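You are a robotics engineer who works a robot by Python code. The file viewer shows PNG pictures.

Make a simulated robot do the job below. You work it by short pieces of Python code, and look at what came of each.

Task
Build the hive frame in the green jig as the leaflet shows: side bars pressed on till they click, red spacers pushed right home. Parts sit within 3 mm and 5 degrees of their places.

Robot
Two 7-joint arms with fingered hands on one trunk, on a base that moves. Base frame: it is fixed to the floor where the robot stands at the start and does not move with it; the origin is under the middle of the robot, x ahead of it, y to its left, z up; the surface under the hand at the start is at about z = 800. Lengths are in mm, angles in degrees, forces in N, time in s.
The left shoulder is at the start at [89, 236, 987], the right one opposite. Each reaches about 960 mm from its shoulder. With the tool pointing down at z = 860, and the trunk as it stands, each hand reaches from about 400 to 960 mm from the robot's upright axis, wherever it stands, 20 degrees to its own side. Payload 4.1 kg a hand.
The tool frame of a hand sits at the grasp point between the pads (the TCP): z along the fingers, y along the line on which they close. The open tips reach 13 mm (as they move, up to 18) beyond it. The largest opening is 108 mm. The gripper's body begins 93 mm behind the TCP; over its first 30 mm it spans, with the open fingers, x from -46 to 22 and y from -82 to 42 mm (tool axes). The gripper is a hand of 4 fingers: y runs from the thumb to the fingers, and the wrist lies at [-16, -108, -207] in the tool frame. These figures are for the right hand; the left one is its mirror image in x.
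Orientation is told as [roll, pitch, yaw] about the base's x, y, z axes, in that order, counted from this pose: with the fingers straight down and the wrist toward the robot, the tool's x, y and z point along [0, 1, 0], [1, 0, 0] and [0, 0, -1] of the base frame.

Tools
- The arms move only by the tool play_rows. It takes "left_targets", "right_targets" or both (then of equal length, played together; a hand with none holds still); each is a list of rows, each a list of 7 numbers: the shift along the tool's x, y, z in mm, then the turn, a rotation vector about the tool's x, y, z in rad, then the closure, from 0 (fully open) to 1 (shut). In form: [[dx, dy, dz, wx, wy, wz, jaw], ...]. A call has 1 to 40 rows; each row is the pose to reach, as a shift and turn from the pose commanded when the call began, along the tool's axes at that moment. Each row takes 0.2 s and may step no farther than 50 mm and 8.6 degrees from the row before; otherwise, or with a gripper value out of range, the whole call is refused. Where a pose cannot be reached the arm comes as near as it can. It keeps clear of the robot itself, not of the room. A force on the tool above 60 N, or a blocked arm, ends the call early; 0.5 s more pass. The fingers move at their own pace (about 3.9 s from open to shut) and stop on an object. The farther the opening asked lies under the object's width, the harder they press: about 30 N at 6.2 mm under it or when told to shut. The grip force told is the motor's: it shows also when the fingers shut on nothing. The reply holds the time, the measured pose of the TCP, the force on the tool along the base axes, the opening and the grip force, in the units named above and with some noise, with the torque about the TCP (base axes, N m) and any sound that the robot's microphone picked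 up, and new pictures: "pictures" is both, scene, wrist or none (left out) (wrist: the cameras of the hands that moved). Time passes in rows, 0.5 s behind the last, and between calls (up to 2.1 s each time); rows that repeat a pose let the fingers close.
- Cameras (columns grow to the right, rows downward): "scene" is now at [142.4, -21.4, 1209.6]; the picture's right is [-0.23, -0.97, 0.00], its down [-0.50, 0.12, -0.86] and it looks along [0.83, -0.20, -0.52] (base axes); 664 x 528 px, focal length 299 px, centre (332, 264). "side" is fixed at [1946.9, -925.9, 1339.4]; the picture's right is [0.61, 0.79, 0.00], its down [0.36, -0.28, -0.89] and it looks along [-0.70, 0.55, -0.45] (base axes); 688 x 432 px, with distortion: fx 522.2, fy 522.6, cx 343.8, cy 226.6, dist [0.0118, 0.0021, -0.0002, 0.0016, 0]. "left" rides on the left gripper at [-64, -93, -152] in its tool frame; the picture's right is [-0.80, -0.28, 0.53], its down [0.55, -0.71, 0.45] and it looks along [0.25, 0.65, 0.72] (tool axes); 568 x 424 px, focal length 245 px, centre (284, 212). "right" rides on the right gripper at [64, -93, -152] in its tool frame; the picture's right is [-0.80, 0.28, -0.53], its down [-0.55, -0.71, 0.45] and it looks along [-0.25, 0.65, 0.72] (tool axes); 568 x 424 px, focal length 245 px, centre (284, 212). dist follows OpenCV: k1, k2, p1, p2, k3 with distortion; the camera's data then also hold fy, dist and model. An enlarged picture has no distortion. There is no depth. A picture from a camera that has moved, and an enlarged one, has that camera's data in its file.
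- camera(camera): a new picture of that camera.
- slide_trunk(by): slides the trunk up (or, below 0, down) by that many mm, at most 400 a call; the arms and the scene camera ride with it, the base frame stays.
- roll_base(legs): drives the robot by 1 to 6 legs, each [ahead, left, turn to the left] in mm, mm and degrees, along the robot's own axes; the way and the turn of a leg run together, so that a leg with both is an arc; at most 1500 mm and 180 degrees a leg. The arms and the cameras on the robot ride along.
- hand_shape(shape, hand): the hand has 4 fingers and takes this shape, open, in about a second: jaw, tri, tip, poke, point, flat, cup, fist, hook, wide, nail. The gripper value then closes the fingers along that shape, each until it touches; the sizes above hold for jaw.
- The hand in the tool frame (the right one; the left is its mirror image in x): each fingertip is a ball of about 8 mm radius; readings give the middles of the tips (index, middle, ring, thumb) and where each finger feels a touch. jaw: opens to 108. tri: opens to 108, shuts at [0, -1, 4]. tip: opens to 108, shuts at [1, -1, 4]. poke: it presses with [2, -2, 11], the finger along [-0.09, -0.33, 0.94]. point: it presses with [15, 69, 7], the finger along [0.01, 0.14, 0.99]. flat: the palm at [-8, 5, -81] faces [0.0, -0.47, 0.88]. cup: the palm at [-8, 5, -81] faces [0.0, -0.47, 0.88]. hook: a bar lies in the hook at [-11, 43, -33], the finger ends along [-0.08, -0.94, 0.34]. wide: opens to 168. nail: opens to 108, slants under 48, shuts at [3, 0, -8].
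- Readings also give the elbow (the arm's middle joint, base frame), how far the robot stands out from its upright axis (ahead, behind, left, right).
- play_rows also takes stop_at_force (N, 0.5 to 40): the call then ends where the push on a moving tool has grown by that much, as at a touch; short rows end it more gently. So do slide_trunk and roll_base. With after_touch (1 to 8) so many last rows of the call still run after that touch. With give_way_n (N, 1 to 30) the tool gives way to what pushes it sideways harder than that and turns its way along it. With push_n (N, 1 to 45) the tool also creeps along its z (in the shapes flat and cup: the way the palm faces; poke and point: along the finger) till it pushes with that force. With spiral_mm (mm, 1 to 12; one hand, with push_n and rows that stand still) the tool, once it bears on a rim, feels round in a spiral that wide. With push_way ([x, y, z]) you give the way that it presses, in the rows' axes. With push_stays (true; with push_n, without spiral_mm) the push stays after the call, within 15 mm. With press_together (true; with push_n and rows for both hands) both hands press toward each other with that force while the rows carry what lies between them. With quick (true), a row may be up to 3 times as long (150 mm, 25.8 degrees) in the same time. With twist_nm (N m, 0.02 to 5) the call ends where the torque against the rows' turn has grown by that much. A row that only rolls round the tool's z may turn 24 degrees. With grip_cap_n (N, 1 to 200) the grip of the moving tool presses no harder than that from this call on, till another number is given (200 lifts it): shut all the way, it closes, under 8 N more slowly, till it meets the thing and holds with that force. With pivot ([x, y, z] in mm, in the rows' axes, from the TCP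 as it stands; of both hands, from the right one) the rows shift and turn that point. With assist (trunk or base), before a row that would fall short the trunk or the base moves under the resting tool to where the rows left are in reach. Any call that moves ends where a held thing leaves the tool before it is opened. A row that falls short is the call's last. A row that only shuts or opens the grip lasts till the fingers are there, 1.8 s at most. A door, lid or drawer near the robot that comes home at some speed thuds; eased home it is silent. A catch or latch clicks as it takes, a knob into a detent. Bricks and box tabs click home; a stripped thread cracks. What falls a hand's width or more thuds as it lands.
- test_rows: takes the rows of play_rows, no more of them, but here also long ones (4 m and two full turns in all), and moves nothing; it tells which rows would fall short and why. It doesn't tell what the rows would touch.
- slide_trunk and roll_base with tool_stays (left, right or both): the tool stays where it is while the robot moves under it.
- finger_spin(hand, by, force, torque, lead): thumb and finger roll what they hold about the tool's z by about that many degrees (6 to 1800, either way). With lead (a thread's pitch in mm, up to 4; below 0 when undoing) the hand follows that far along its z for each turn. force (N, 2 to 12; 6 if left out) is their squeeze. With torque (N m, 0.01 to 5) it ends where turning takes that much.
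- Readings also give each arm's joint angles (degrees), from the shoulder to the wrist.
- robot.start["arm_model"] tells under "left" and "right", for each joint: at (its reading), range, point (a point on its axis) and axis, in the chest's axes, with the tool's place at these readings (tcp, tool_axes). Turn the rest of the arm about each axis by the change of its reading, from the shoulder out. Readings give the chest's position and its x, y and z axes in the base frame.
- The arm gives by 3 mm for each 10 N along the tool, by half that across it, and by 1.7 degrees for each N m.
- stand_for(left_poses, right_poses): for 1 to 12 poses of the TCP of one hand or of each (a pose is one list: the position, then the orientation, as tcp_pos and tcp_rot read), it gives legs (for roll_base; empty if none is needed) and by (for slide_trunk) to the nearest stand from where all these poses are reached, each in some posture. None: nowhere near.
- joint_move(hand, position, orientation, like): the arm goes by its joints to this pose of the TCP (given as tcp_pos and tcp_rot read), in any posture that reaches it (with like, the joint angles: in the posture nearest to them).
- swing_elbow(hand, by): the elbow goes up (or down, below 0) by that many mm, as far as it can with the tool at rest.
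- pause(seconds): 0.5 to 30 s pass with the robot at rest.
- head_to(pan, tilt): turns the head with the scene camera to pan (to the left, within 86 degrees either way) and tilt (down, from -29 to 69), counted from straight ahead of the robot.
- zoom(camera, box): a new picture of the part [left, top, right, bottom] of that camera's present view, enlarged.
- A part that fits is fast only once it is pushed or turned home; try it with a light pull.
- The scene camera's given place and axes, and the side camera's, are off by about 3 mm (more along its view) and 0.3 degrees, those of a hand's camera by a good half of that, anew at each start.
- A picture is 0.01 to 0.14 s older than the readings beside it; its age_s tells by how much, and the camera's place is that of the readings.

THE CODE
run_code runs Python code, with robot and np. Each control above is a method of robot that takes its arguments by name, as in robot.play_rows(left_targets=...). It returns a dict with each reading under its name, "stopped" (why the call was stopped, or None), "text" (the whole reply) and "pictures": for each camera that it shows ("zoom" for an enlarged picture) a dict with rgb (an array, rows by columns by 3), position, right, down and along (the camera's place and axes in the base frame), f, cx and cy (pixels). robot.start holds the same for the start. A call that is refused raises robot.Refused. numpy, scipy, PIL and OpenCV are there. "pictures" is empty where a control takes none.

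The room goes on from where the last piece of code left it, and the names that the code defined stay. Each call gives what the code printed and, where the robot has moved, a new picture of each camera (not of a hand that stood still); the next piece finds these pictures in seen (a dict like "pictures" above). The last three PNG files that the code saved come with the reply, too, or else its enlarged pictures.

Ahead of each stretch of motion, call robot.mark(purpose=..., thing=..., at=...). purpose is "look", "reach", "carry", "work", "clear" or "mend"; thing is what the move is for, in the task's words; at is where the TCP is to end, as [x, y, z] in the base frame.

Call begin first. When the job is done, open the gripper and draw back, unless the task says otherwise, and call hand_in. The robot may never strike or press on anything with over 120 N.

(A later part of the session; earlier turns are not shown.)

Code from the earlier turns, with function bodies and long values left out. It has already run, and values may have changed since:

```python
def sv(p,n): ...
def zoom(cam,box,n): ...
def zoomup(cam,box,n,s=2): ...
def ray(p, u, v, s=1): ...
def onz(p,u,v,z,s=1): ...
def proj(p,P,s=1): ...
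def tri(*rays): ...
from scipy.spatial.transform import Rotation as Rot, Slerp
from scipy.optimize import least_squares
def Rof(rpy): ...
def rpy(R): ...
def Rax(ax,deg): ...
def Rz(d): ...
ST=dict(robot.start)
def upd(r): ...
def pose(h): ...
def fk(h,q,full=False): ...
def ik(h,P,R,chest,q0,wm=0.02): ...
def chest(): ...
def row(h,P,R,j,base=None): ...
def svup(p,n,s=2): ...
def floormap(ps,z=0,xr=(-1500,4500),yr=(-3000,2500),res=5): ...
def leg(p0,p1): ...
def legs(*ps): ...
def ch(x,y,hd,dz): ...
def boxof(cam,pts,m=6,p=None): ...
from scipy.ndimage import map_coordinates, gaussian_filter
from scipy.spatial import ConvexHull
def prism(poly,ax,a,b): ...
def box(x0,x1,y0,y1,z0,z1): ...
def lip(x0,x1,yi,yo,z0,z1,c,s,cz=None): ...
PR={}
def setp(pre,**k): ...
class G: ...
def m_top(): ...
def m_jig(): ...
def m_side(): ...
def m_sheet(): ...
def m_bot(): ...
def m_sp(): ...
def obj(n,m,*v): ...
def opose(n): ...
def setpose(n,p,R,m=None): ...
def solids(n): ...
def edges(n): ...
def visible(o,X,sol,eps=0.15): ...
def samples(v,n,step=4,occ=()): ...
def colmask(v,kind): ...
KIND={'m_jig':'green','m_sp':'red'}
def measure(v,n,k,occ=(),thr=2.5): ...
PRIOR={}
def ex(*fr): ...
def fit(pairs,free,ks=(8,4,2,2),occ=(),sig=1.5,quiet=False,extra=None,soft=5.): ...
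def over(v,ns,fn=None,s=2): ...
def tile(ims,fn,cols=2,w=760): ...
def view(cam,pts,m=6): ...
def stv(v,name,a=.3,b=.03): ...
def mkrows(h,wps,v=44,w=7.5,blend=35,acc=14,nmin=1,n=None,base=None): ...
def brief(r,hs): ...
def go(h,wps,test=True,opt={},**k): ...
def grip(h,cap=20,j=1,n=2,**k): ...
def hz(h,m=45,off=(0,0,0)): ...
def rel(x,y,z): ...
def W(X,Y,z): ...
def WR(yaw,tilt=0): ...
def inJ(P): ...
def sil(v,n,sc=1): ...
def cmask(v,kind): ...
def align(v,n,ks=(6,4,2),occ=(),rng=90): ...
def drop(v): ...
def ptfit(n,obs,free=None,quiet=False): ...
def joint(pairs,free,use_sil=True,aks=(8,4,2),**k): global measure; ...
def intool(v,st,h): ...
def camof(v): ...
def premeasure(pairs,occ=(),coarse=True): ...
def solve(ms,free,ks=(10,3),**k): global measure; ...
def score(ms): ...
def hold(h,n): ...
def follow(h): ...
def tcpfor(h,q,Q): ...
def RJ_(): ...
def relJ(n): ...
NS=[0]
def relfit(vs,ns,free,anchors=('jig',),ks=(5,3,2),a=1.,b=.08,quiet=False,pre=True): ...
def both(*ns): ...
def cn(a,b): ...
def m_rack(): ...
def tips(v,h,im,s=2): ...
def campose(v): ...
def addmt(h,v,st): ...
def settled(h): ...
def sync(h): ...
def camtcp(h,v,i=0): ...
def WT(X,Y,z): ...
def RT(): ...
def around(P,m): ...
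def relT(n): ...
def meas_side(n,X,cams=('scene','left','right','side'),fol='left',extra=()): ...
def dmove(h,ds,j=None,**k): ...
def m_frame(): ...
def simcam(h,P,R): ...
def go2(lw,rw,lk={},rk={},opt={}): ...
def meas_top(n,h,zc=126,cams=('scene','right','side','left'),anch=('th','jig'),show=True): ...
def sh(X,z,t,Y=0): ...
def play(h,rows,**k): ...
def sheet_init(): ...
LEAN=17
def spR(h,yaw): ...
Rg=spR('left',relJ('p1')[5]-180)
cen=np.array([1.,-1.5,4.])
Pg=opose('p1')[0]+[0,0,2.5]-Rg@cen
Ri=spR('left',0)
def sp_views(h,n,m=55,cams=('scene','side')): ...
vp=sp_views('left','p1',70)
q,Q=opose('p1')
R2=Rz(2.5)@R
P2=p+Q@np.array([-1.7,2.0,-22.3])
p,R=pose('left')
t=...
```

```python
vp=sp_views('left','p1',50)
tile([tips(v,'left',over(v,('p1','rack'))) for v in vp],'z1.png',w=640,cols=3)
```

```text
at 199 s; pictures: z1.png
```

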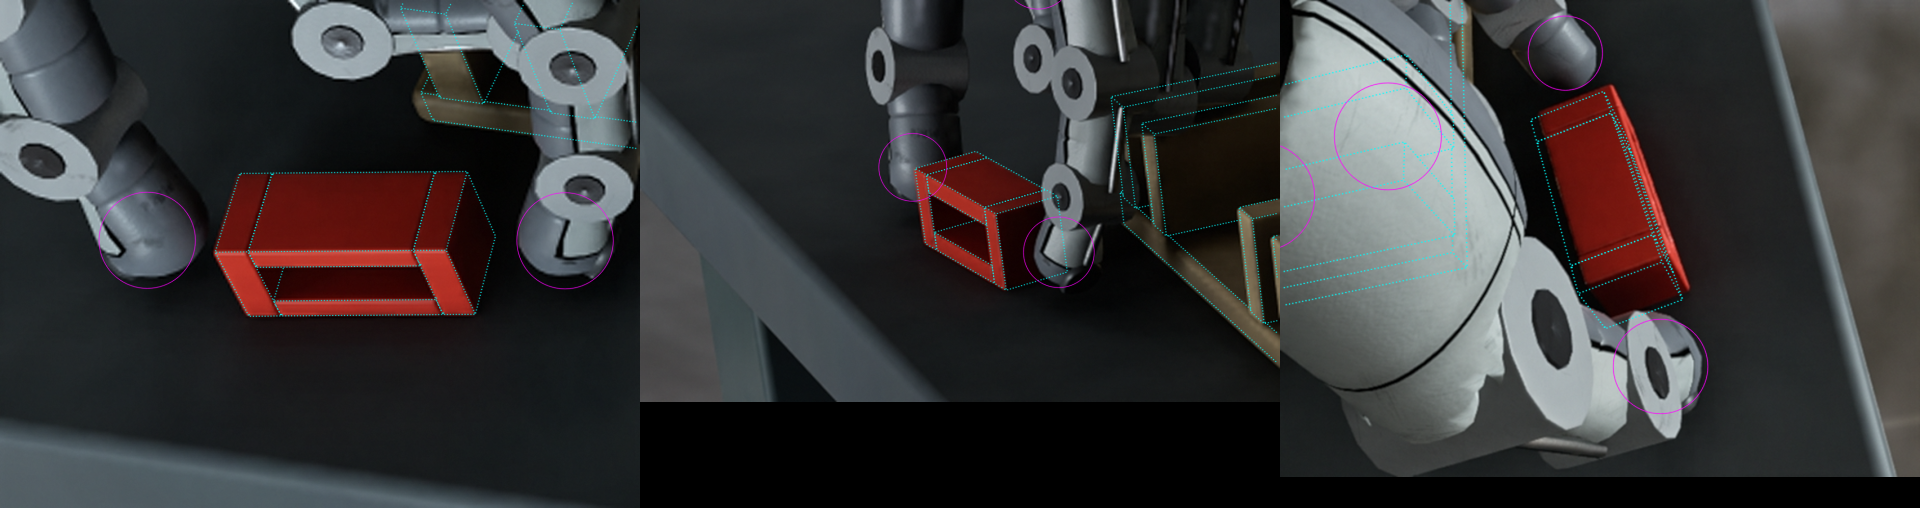

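```python
r=play('left',[[0,0,.5,0,0,0,1]]*3,grip_cap_n=15)
```

```text
t: 200.8 | left_tcp_pos: [702.2, -451.6, 816.6] | left_tcp_rot: [-17.0, 0.0, 7.2] | left_force: [0.9, -0.3, 0.6] | left_mean force: [-0.06, 0.07, 0.16] | left_moment: [-0.04, 0.0, 0.02] | left_grip_width: 32.0 | left_grip_force: 15.1 | left_fingertips: [[0.1, 21.6, 4.6], [9.3, -4.2, -61.5], [26.8, -6.0, -69.5], [1.6, -26.0, 2.4]] | left_touch: [[0.0, 17.8, 4.0], -, -, [1.5, -20.6, 3.5]] | stopped: None
   tcp in jig [-353.68  -92.93  816.6 ]
   reading minus asked (jig axes) [-0.13  0.13  0.38]
at 201 s; pictures: scene, left, side
```

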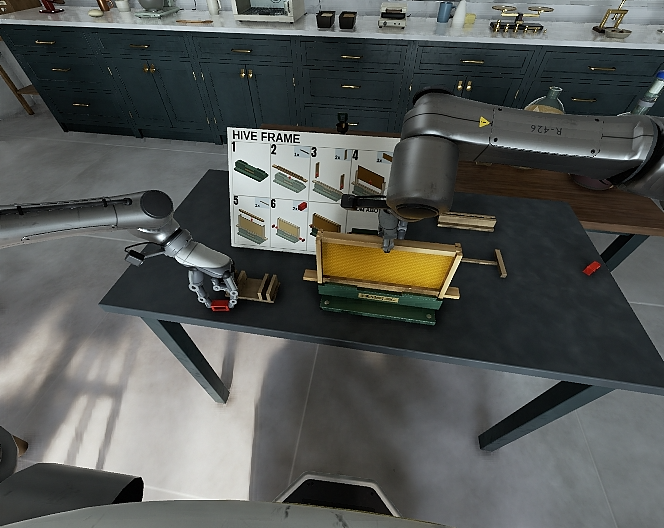

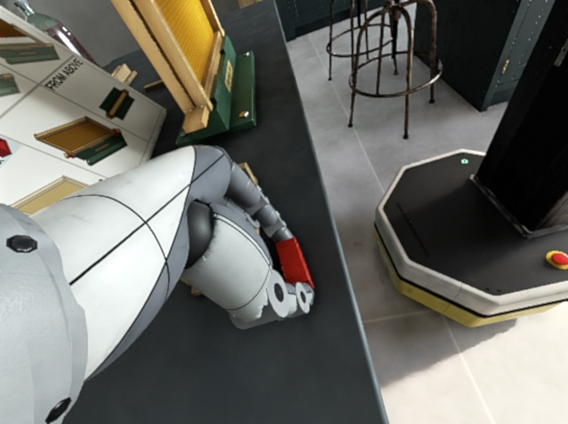

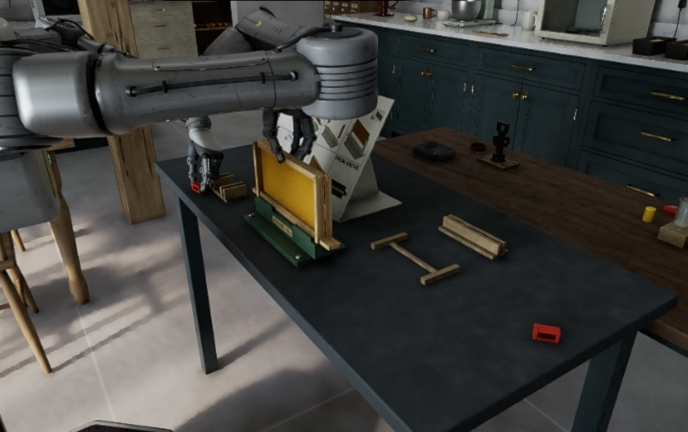

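```python
PRIOR.pop('p1.z',None)
vp=sp_views('left','p1',40)
fit([(v,'p1') for v in vp[:2]],ex('p1'),ks=(10,6,3,2))
print(relJ('p1'))
tile([tips(v,'left',over(v,('p1',))) for v in vp],'z1.png',w=640,cols=3)
p,R=pose('left');q,Q=opose('p1')
for t in ST['left_fingertips'][::3]: print(t,'in spacer frame',Q.T@(p+R@np.array(t)-q))
```

```text
scene/p1:535:0.43 side/p1:326:0.73
p1.x=700.69(0.04), p1.y=-449.46(0.04), p1.z=809.00(0.05), p1.rx=-0.05(0.11), p1.ry=0.43(0.12), p1.rz=94.93(0.09)
[-355.36  -90.93  809.     -0.05    0.43   99.87]
[0.1, 21.6, 4.6] in spacer frame [ -2.67 -22.95   3.13]
[1.6, -26.0, 2.4] in spacer frame [-2.49 24.69  4.84]
at 201 s; pictures: z1.png
```

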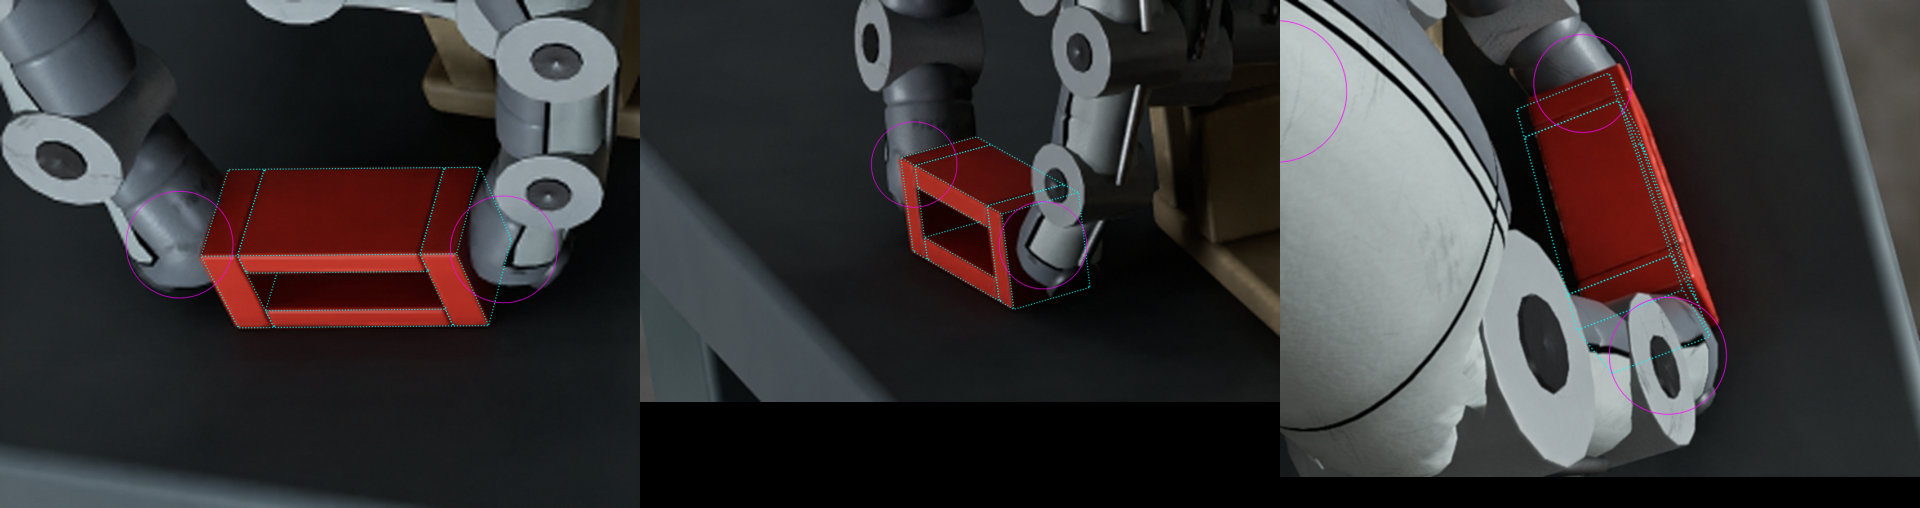

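```python
hold('left','p1')
QL=RT()@Rz(180)
Ph,Rh=tcpfor('left',WT(-147.9,0,4.3),QL)
robot.mark(purpose='carry',thing='left red spacer',at=[float(x) for x in Ph])
P1,R1=tcpfor('left',WT(-190,0,4.3),QL)
p,R=pose('left')
sl=Slerp([0,1],Rot.from_matrix([R,R1]))
wps=[(p+RJ_()@np.array([0,-3,48]),R,1),(W(-225,-10,868),sl(.92).as_matrix(),1),(P1,R1,1)]
r=go('left',wps,blend=30)
print(ST['left_joint angles'],ST['right_force'],ST.get('right_still pressing with'))
```

```text
t: 204.3 | left_tcp_pos: [874.5, -370.8, 856.9] | left_tcp_rot: [-16.8, 0.3, 87.6] | left_force: [-0.5, 1.1, 0.1] | left_moment: [-0.03, 0.0, -0.02] | left_grip_width: 32.0 | left_grip_force: 15.3 | left_fingertips: [[0.1, 21.6, 4.6], [9.3, -2.7, -63.6], [27.2, -4.0, -71.4], [1.6, -26.0, 2.4]] | left_touch: [[-0.2, 17.2, 4.5], -, -, [1.5, -19.3, 2.9]] | stopped: None
   tcp in jig [-188.98    2.4   856.9 ]
   reading minus asked (jig axes) [-0.24  2.21 -0.13]
[48.2, 59.8, -70.2, 128.6, 26.9, -63.5, 94.0] [0.0, -0.3, 10.5] 10
at 204 s; pictures: scene, left, side
```

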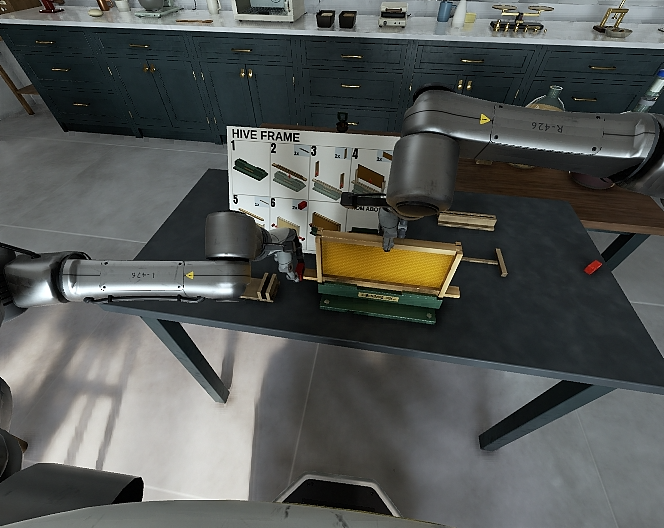

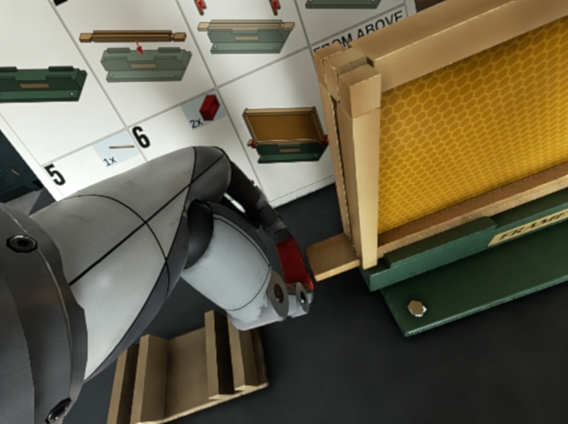

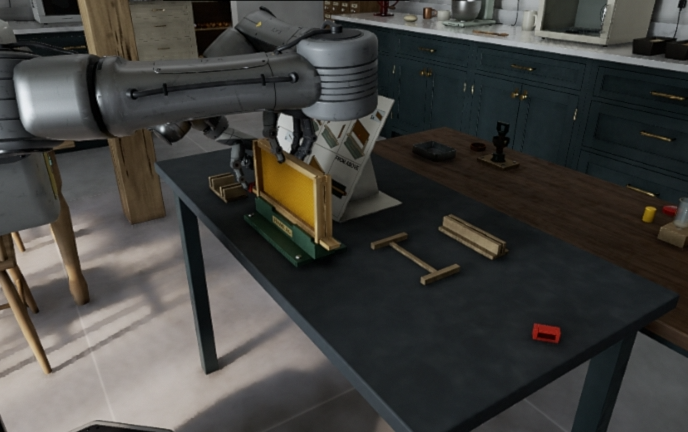

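```python
follow('left');print(relT('p1'))
vp=[view(c,around(WT(-172,0,5),34),m=0) for c in ('scene','side','left','right')]
tile([over(v,('p1','th','jig')) for v in vp if v],'z1.png',w=800,cols=2)
```

```text
[-190.2     2.18    4.17    0.26    0.24 -180.  ]
at 204 s; pictures: z1.png
```

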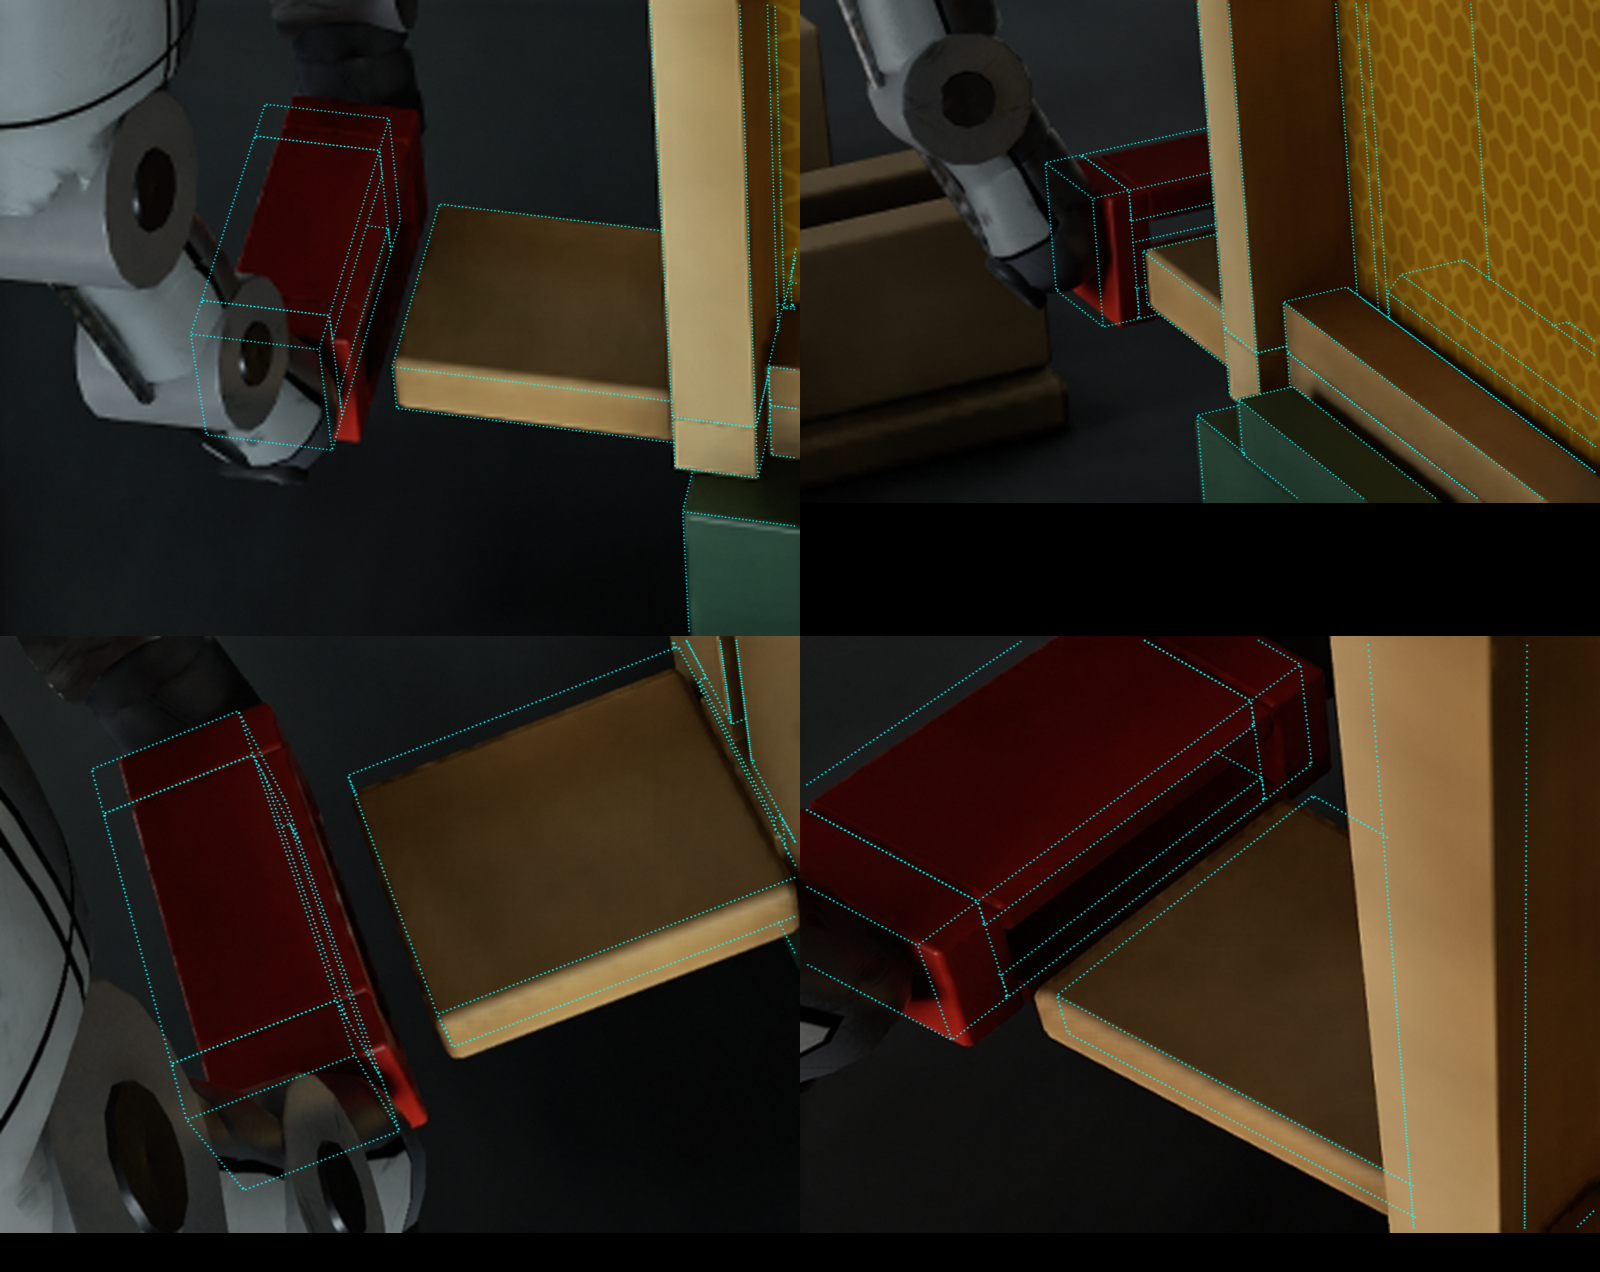

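```python
print(KIND)
def bright(im,g=.55): return (255*(im/255.)**g).astype(np.uint8)
def sp_setup(s,X,cams,m=34):
    vs=[view(c,around(WT(s*135,0,45),95),m=0) for c in cams]
    NS[0]+=1;st=[]
    for v in vs: nm='s%d%s'%(NS[0],v['cam']);stv(v,nm,1.5 if v['cam']!='side' else .2,.08 if v['cam']!='side' else .01);st.append(nm)
    fit([(v,n) for v in vs for n in ('th','jig')],ex(*st),ks=(10,5,3),occ=('th','jig','bot','sheet'),quiet=True)
    vp=[view(c,around(WT(s*X,0,5),m),m=0) for c in cams]
    for v,nm in zip(vp,st): v['st']=nm
    return vs,vp,st
vs,vp,st=sp_setup(-1,172,('scene','side','left','right'))
for s_ in st: print(s_,np.array([PR[k] for k in ex(s_)]))
q,Q=opose('p1');setpose('p1',q+RJ_()@np.array([3,1.5,0]),Q)
fit([(v,'p1') for v in vp],ex('p1'),ks=(12,8,5,3),occ=('th','jig','p1'))
print(relT('p1'))
tile([bright(over(v,('p1','th','jig'))) for v in vp if v],'z1.png',w=900,cols=2)
```

```text
{'m_jig': 'green', 'm_sp': 'red'}
s36scene [ 1.73  0.17 -0.86  0.02 -0.14 -0.08]
s36side [ 0.16 -0.02 -0.07 -0.    0.   -0.  ]
s36left [-0.37 -1.42 -0.98  0.02  0.01 -0.06]
s36right [ 1.19  0.21  1.33  0.03 -0.01  0.07]
scene/p1:218:0.91 side/p1:144:0.84 left/p1:474:1.07 right/p1:374:1.32
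p1.x=875.29(0.02), p1.y=-370.85(0.03), p1.z=849.87(0.04), p1.rx=-0.07(0.10), p1.ry=-0.54(0.11), p1.rz=175.30(0.06)
[-187.12    3.56    4.73   -0.07   -0.54  179.96]
at 204 s; pictures: z1.png
```

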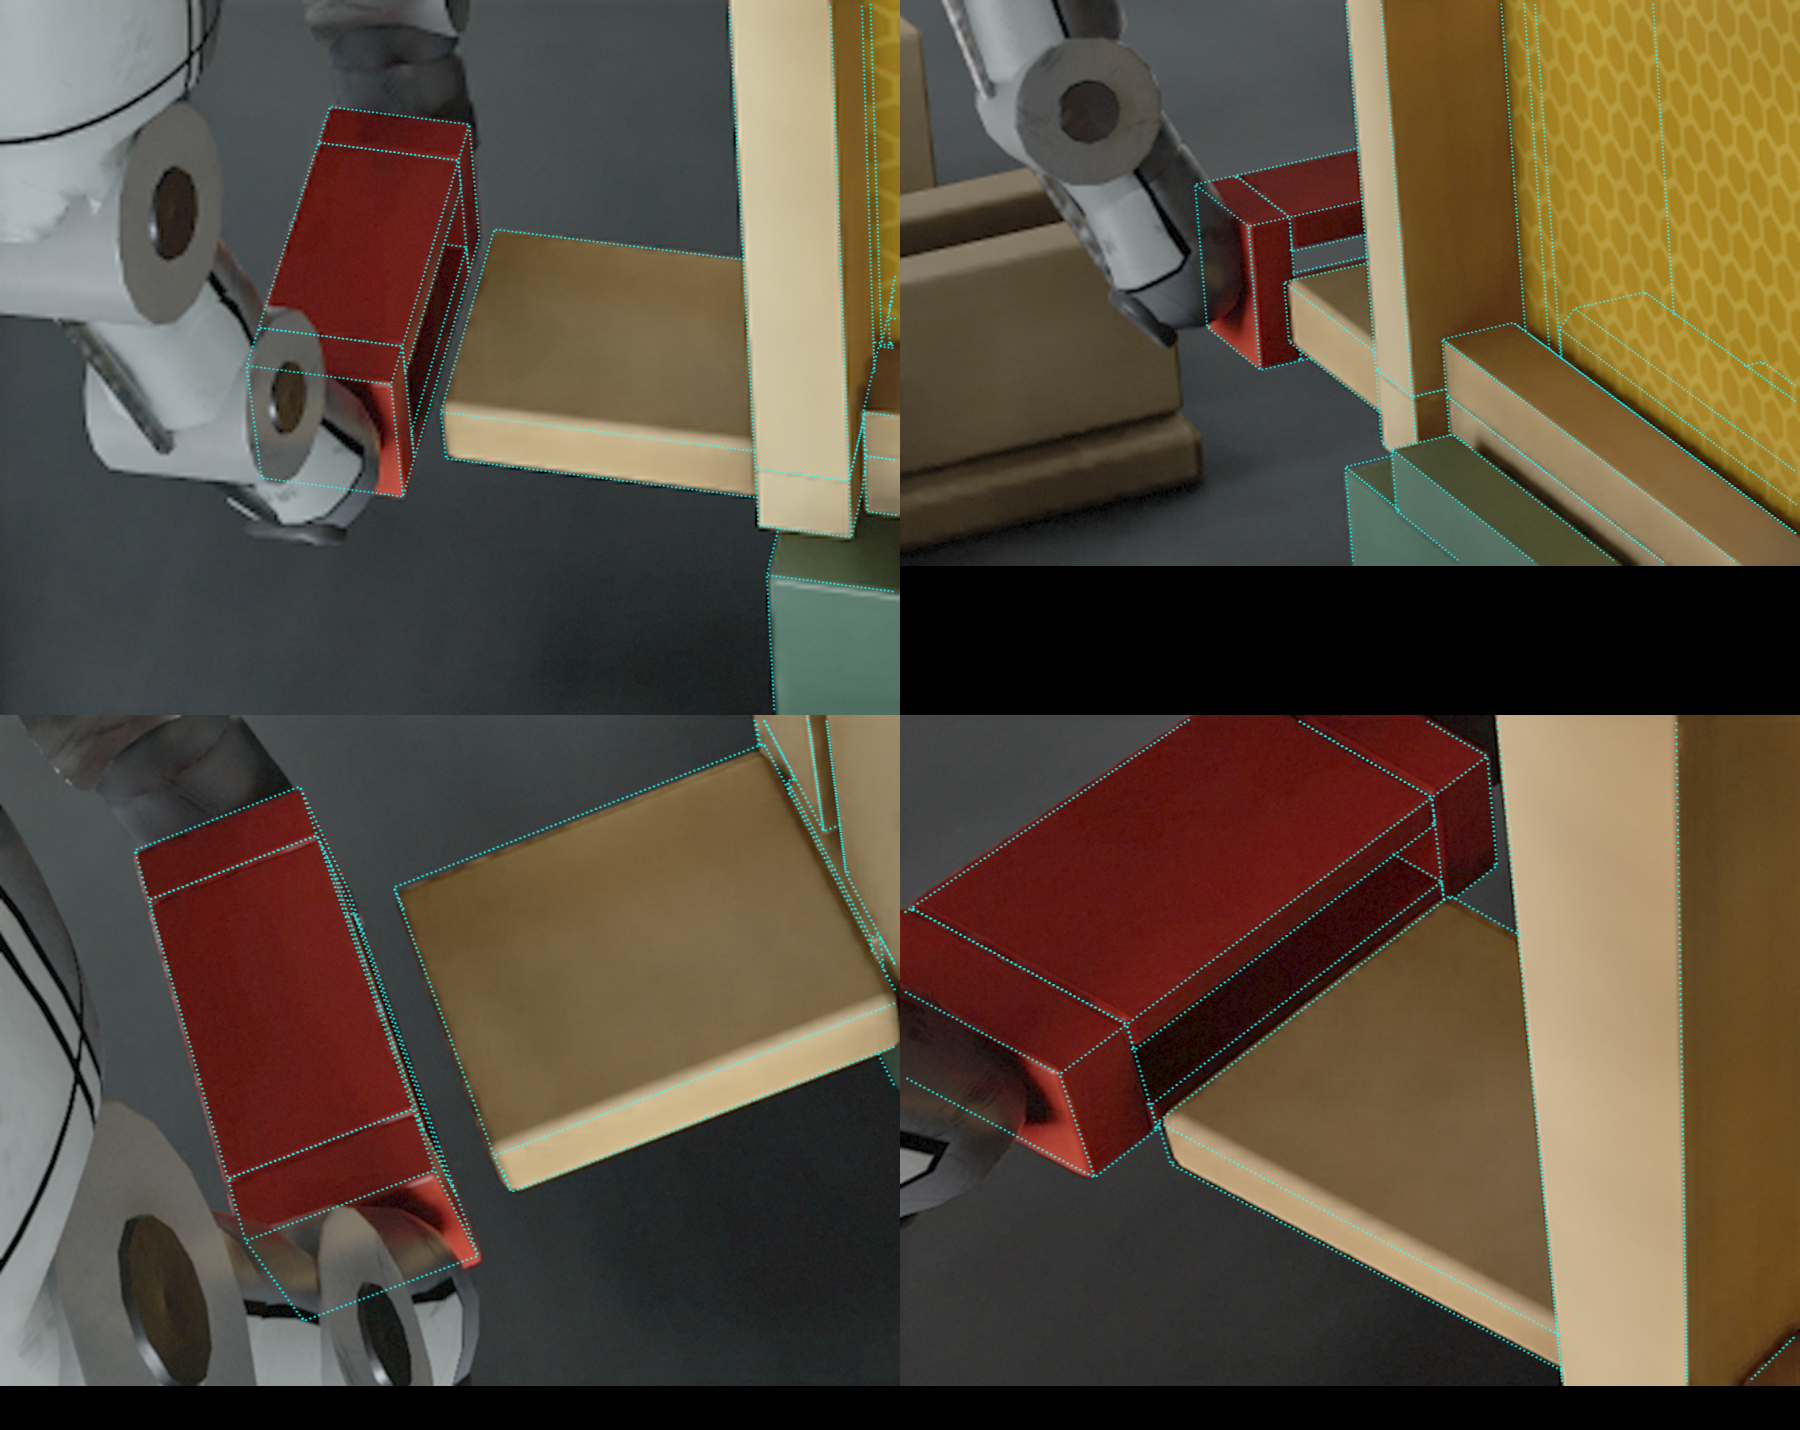

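```python
tile([bright(vp[2]['rgb']),bright(vp[3]['rgb'])],'z1.png',w=900)
v1=view('side',around(WT(170,0,4),18),m=0);v2=view('scene',around(WT(165,0,4),22),m=0)
tile([bright(v1['rgb']),bright(v2['rgb'])],'z2.png',w=800)
```

```text
at 204 s; pictures: z1.png, z2.png
```

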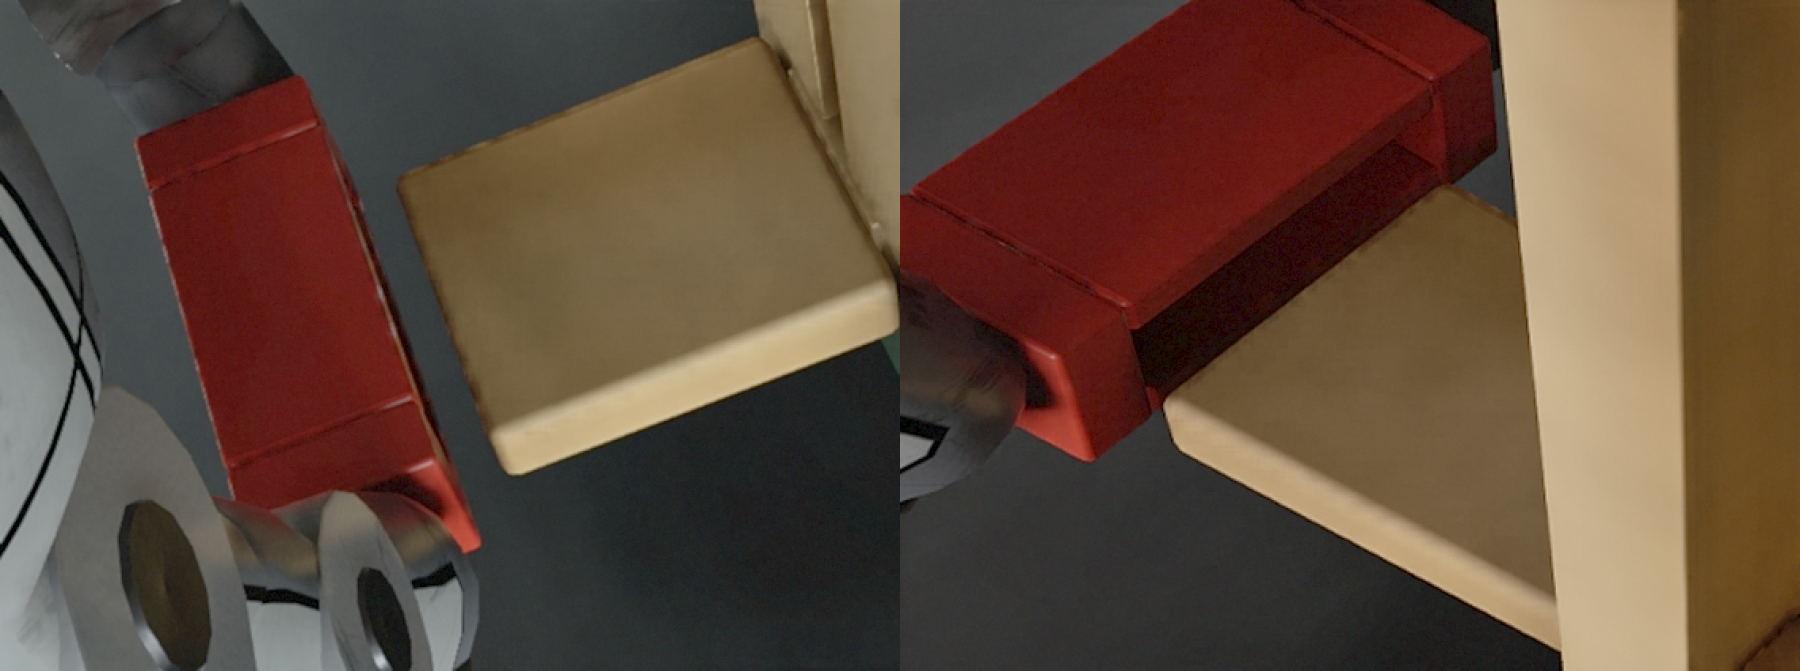

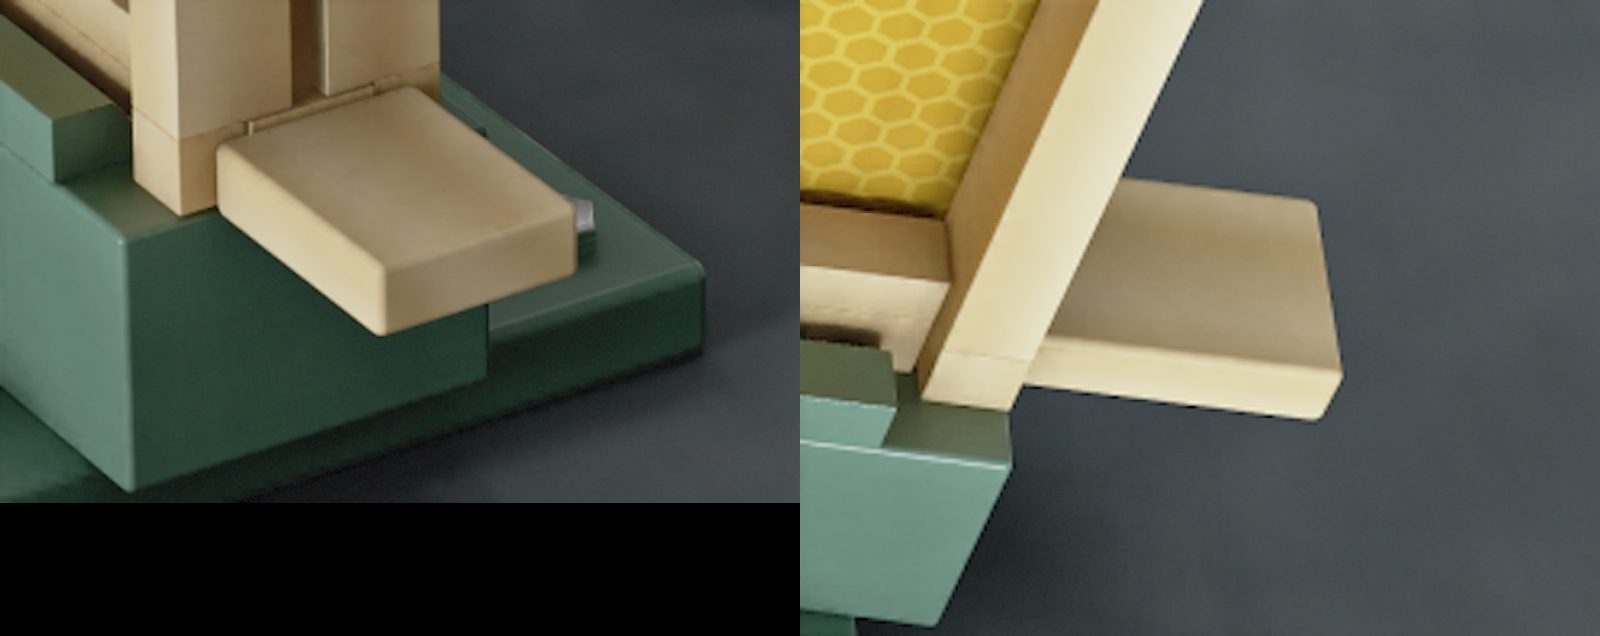

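```python
import itertools
def rb_samples(v,C,Rb,half,r,step=5):
    c=camof(v);S=np.array(list(itertools.product((-1,1),repeat=3)),float)
    X=C+(S*(half-r))@Rb.T;U=proj(c,X);hv=ConvexHull(U).vertices;out=[]
    for a,b in zip(hv,np.roll(hv,-1)):
        L=np.linalg.norm(U[b]-U[a]);k=int(L/step);d=(U[b]-U[a])/L;N=np.array([d[1],-d[0]])
        if N@(U[a]-U.mean(0))<0:N=-N
        for t in (np.arange(k)+.5)/max(k,1): out.append((S[a]+t*(S[b]-S[a]),N))
    return np.array([o[0] for o in out]),np.array([o[1] for o in out])
def rb_proj(v,S,N,C,Rb,half,r):
    c=camof(v);X=C+(S*(half-r))@Rb.T
    D=X-c['position'];D/=np.linalg.norm(D,axis=1)[:,None]
    Tg=-N[:,1:2]*c['right']+N[:,0:1]*c['down'];n3=np.cross(D,Tg);n3/=np.linalg.norm(n3,axis=1)[:,None]
    n3*=np.sign(((proj(c,X+n3)-proj(c,X))*N).sum(1))[:,None]
    return proj(c,X+r*n3),X+r*n3
def woodness(v):
    if 'wd' not in v: a=gaussian_filter(v['rgb'].astype(np.float32),(.8,.8,0));v['wd']=a[...,1]-a[...,2]*1.0
    return v['wd']
def rb_meas(v,U,N,k):
    s=np.arange(-k-2,k+2.01,.25);Q=U[:,None]+s[None,:,None]*N[:,None]
    pr=map_coordinates(woodness(v),[Q[...,1]-.5,Q[...,0]-.5],order=1,mode='nearest')
    g=pr[:,:-6]-pr[:,6:];s=s[3:-3];j=(g*np.exp(-.5*(s/k)**2)).argmax(1);ar=np.arange(len(j))
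    H,Wd=v['rgb'].shape[:2]
    ok=(g[ar,j]>2.5)&(pr[:,-1]<5)&(U[:,0]>k+3)&(U[:,1]>k+3)&(U[:,0]<Wd-k-3)&(U[:,1]<H-k-3)
    return U+s[j,None]*N,ok
def lugfit(vp,s,dims=(26.,9.),r=1.2,freedim=False,occ=()):
    x=np.array([175.,0,4.2,*dims])
    def geo(x): return WT(s*(x[0]+140.7)/2,x[1],x[2]),RT(),np.array([(x[0]-140.7)/2,x[3]/2,x[4]/2])
    sol=[(V,E) for V,E in solids('th') if abs((RT().T@(V.mean(0)-opose('th')[0]))[0])<141]+[a for n in occ for a in solids(n)]
    for k in (9,6,4):
        ms=[]
        for v in vp:
            S,N=rb_samples(v,*geo(x),r);U,X=rb_proj(v,S,N,*geo(x),r);M,ok=rb_meas(v,U,N,k)
            ok&=visible(camof(v)['position'],X,sol)&(S[:,0]*s>-.8);ms.append((v,S[ok],N[ok],M[ok]))
        def res(x,sp=False):
            o=[((rb_proj(v,S,N,*geo(x),r)[0]-M)*N).sum(1) for v,S,N,M in ms if len(S)]
            return o if sp else np.r_[np.concatenate(o),(x[3:]-dims)*(.1 if freedim else 300),(x[:3]-[175,0,4.2])*.3]
        x=least_squares(res,x,loss='soft_l1',f_scale=1.).x
    print('lug end,y,z,w,h',x,[(len(o),round(float(np.median(abs(o))),2)) for o in res(x,True)])
    return x
for rr in (1.,1.5):
    lugfit(vp,-1,r=rr,freedim=True,occ=('p1',));lugfit(vp,-1,r=rr,occ=('p1',))
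    lugfit([v1,v2],1,r=rr,freedim=True)
```

```text
lug end,y,z,w,h [175.06  -0.07   3.98  25.85   8.9 ] [(106, 0.76), (36, 0.98), (124, 1.0), (104, 0.49)]
lug end,y,z,w,h [175.07   0.02   3.91  26.     9.  ] [(106, 0.77), (36, 0.77), (124, 1.48), (105, 0.49)]
lug end,y,z,w,h [174.87  -0.     3.84  25.88   9.03] [(27, 0.21), (106, 0.25)]
lug end,y,z,w,h [175.11  -0.08   4.02  26.     9.37] [(102, 0.74), (34, 0.64), (119, 0.79), (101, 0.51)]
lug end,y,z,w,h [175.14  -0.12   4.05  26.     9.  ] [(102, 0.77), (34, 1.0), (118, 0.49), (101, 0.51)]
lug end,y,z,w,h [174.99   0.01   3.83  26.19   9.31] [(27, 0.26), (105, 0.24)]
at 204 s; pictures: none, as the robot has not moved
```

```python
hold('left','p1')
P1,R1=tcpfor('left',WT(-184.6,0,3.95),QL)
r=go('left',[(P1,R1,1)],n=2)
def sp_meas(n,s,X,cams,guess,show=True):
    setpose(n,guess[0],guess[1])
    vs,vp,st=sp_setup(s,X,cams,m=32)
    fit([(v,n) for v in vp],ex(n),ks=(14,9,5,3),occ=('th','jig',n),quiet=True)
    fit([(v,n) for v in vp],ex(n),ks=(3,),occ=('th','jig',n))
    print('spacer',relT(n))
    if show: tile([bright(over(v,(n,'th','jig'))) for v in vp if v],'z1.png',w=700,cols=2)
    return vs,vp
```

```text
t: 205.2 | left_tcp_pos: [876.3, -374.4, 856.3] | left_tcp_rot: [-17.2, 0.2, 87.7] | left_force: [1.0, -0.4, 1.3] | left_moment: [-0.01, -0.02, -0.01] | left_grip_width: 32.5 | left_grip_force: 15.1 | left_fingertips: [[-0.1, 22.6, 3.9], [9.3, -2.7, -63.6], [27.2, -4.0, -71.4], [1.6, -26.0, 2.4]] | left_touch: [[-0.7, 16.8, 3.7], -, -, [1.7, -21.2, 3.3]] | stopped: None
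   tcp in jig [-186.87   -1.03  856.3 ]
   reading minus asked (jig axes) [-0.37  0.1   0.18]
at 205 s; pictures: scene, left, side
```

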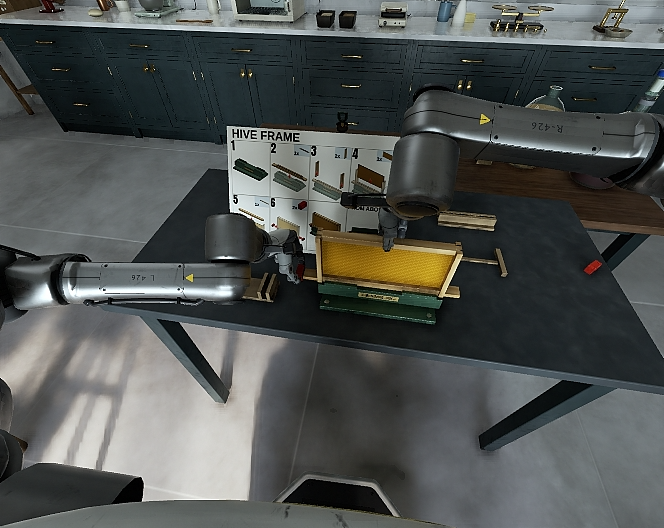

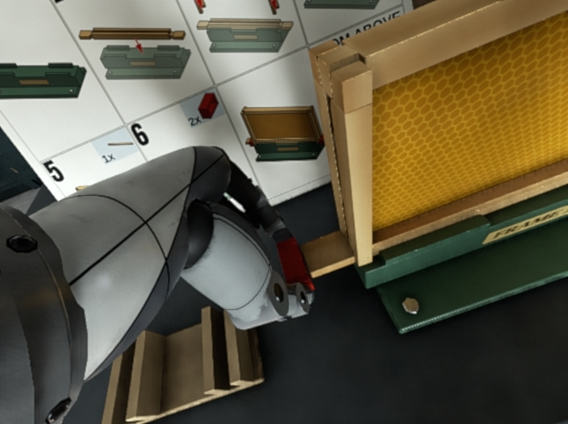

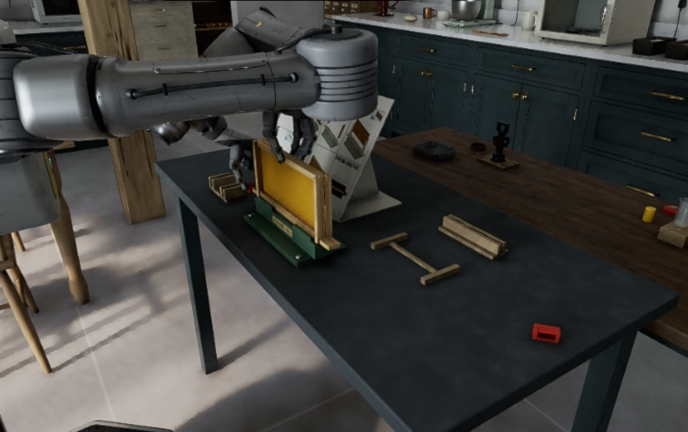

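```python
C4=('scene','side','left','right')
vs,vp=sp_meas('p1',-1,172,C4,(WT(-184.6,0,3.95),QL))
lugfit(vp,-1,occ=('p1',))
```

```text
scene/p1:266:1.06 side/p1:172:0.89 left/p1:494:0.85 right/p1:411:1.16
p1.x=876.91(0.01), p1.y=-374.76(0.02), p1.z=849.01(0.04), p1.rx=-0.93(0.08), p1.ry=-1.29(0.09), p1.rz=175.66(0.05)
spacer [-185.2    -0.21    3.87   -0.93   -1.29 -179.67]
lug end,y,z,w,h [175.12   0.1    3.78  26.     9.  ] [(104, 0.32), (34, 0.37), (122, 0.51), (108, 0.47)]
at 205 s; pictures: z1.png
```

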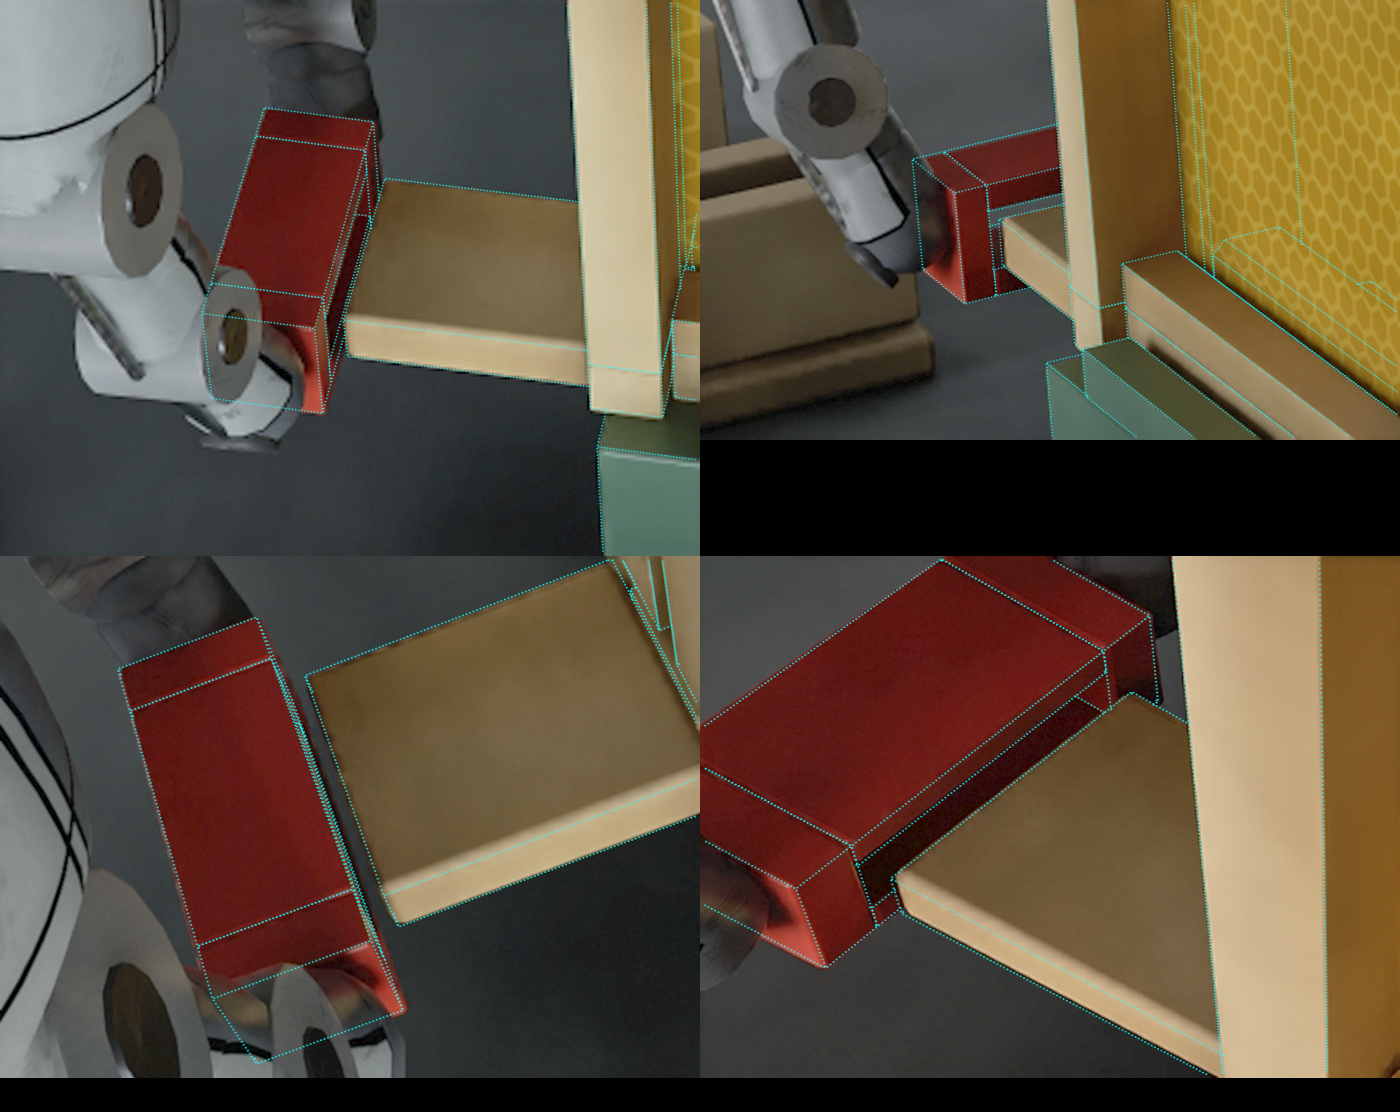

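```python
hold('left','p1')
q,Q=opose('p1');Qm=Slerp([0,1],Rot.from_matrix([Q,QL]))(.6).as_matrix()
robot.mark(purpose='work',thing='left red spacer',at=[float(x) for x in tcpfor('left',WT(-147.9,0,3.85),Qm)[0]])
rows=[row('left',*tcpfor('left',WT(X,0.05,3.85),Qm),1) for X in (-184.4,-183.2,-182,-180.3,-177.5,-173.5,-169,-164.5,-160,-156.5)]
r=play('left',rows,stop_at_force=3.5)
print(ST['right_force'],[l for l in r['text'].split('\n') if 'sound' in l or 'heard' in l])
```

```text
t: 207.7 | left_tcp_pos: [904.5, -377.4, 855.2] | left_tcp_rot: [-17.6, 0.6, 87.9] | left_force: [-0.8, 1.6, 1.4] | left_moment: [0.01, 0.01, 0.01] | left_grip_width: 32.1 | left_grip_force: 14.7 | left_fingertips: [[-0.1, 22.6, 3.9], [9.3, -2.7, -63.6], [27.2, -4.0, -71.4], [1.6, -26.0, 2.4]] | left_touch: [[-1.4, 18.1, 4.1], -, -, [2.2, -20.5, 2.5]] | stopped: None
   tcp in jig [-158.52   -1.59  855.2 ]
   reading minus asked (jig axes) [-0.24 -1.03 -1.07]
[-0.2, -0.4, 10.4] []
at 208 s; pictures: scene, left, side
```

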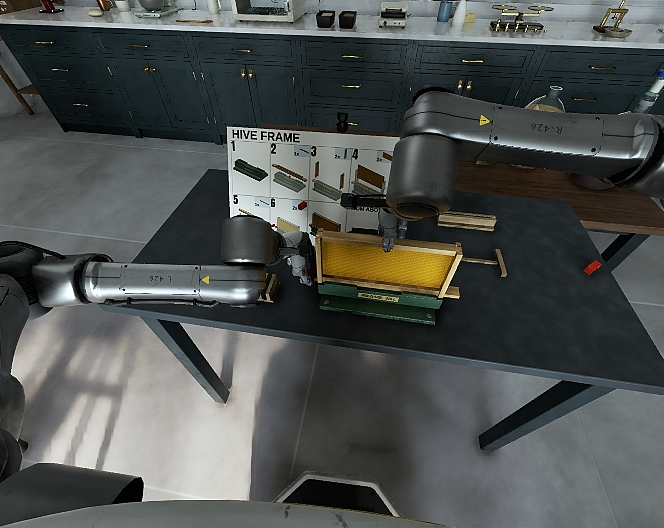

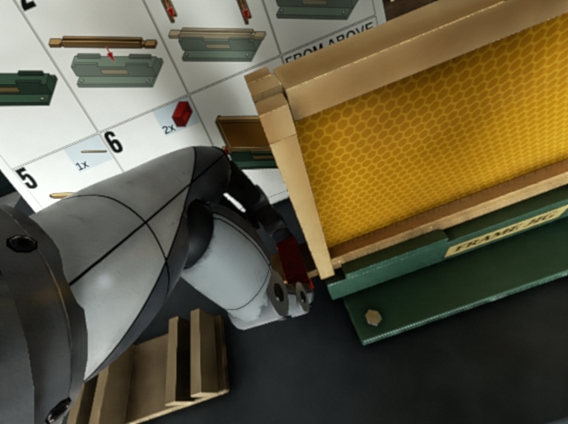

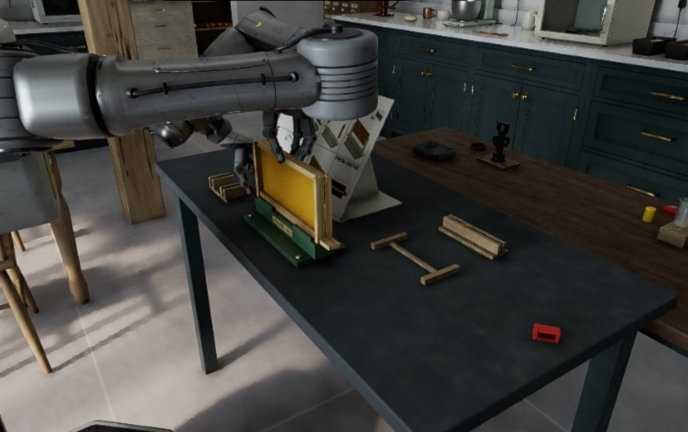

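```python
follow('left');print(relT('p1'))
vs,vp=sp_meas('p1',-1,160,C4,opose('p1'))
tile([bright(over(v,('th',)),.75) for v in vs],'z2.png',w=700)
```

```text
[-156.79   -0.95    2.77   -0.54   -0.88 -179.47]
scene/p1:170:0.51 side/p1:81:1.35 left/p1:355:0.69 right/p1:193:1.19
p1.x=906.06(0.02), p1.y=-377.41(0.03), p1.z=848.95(0.06), p1.rx=-0.26(0.11), p1.ry=-1.19(0.15), p1.rz=174.99(0.07)
spacer [-155.92   -0.48    3.8    -0.26   -1.19  179.65]
at 208 s; pictures: z1.png, z2.png
```

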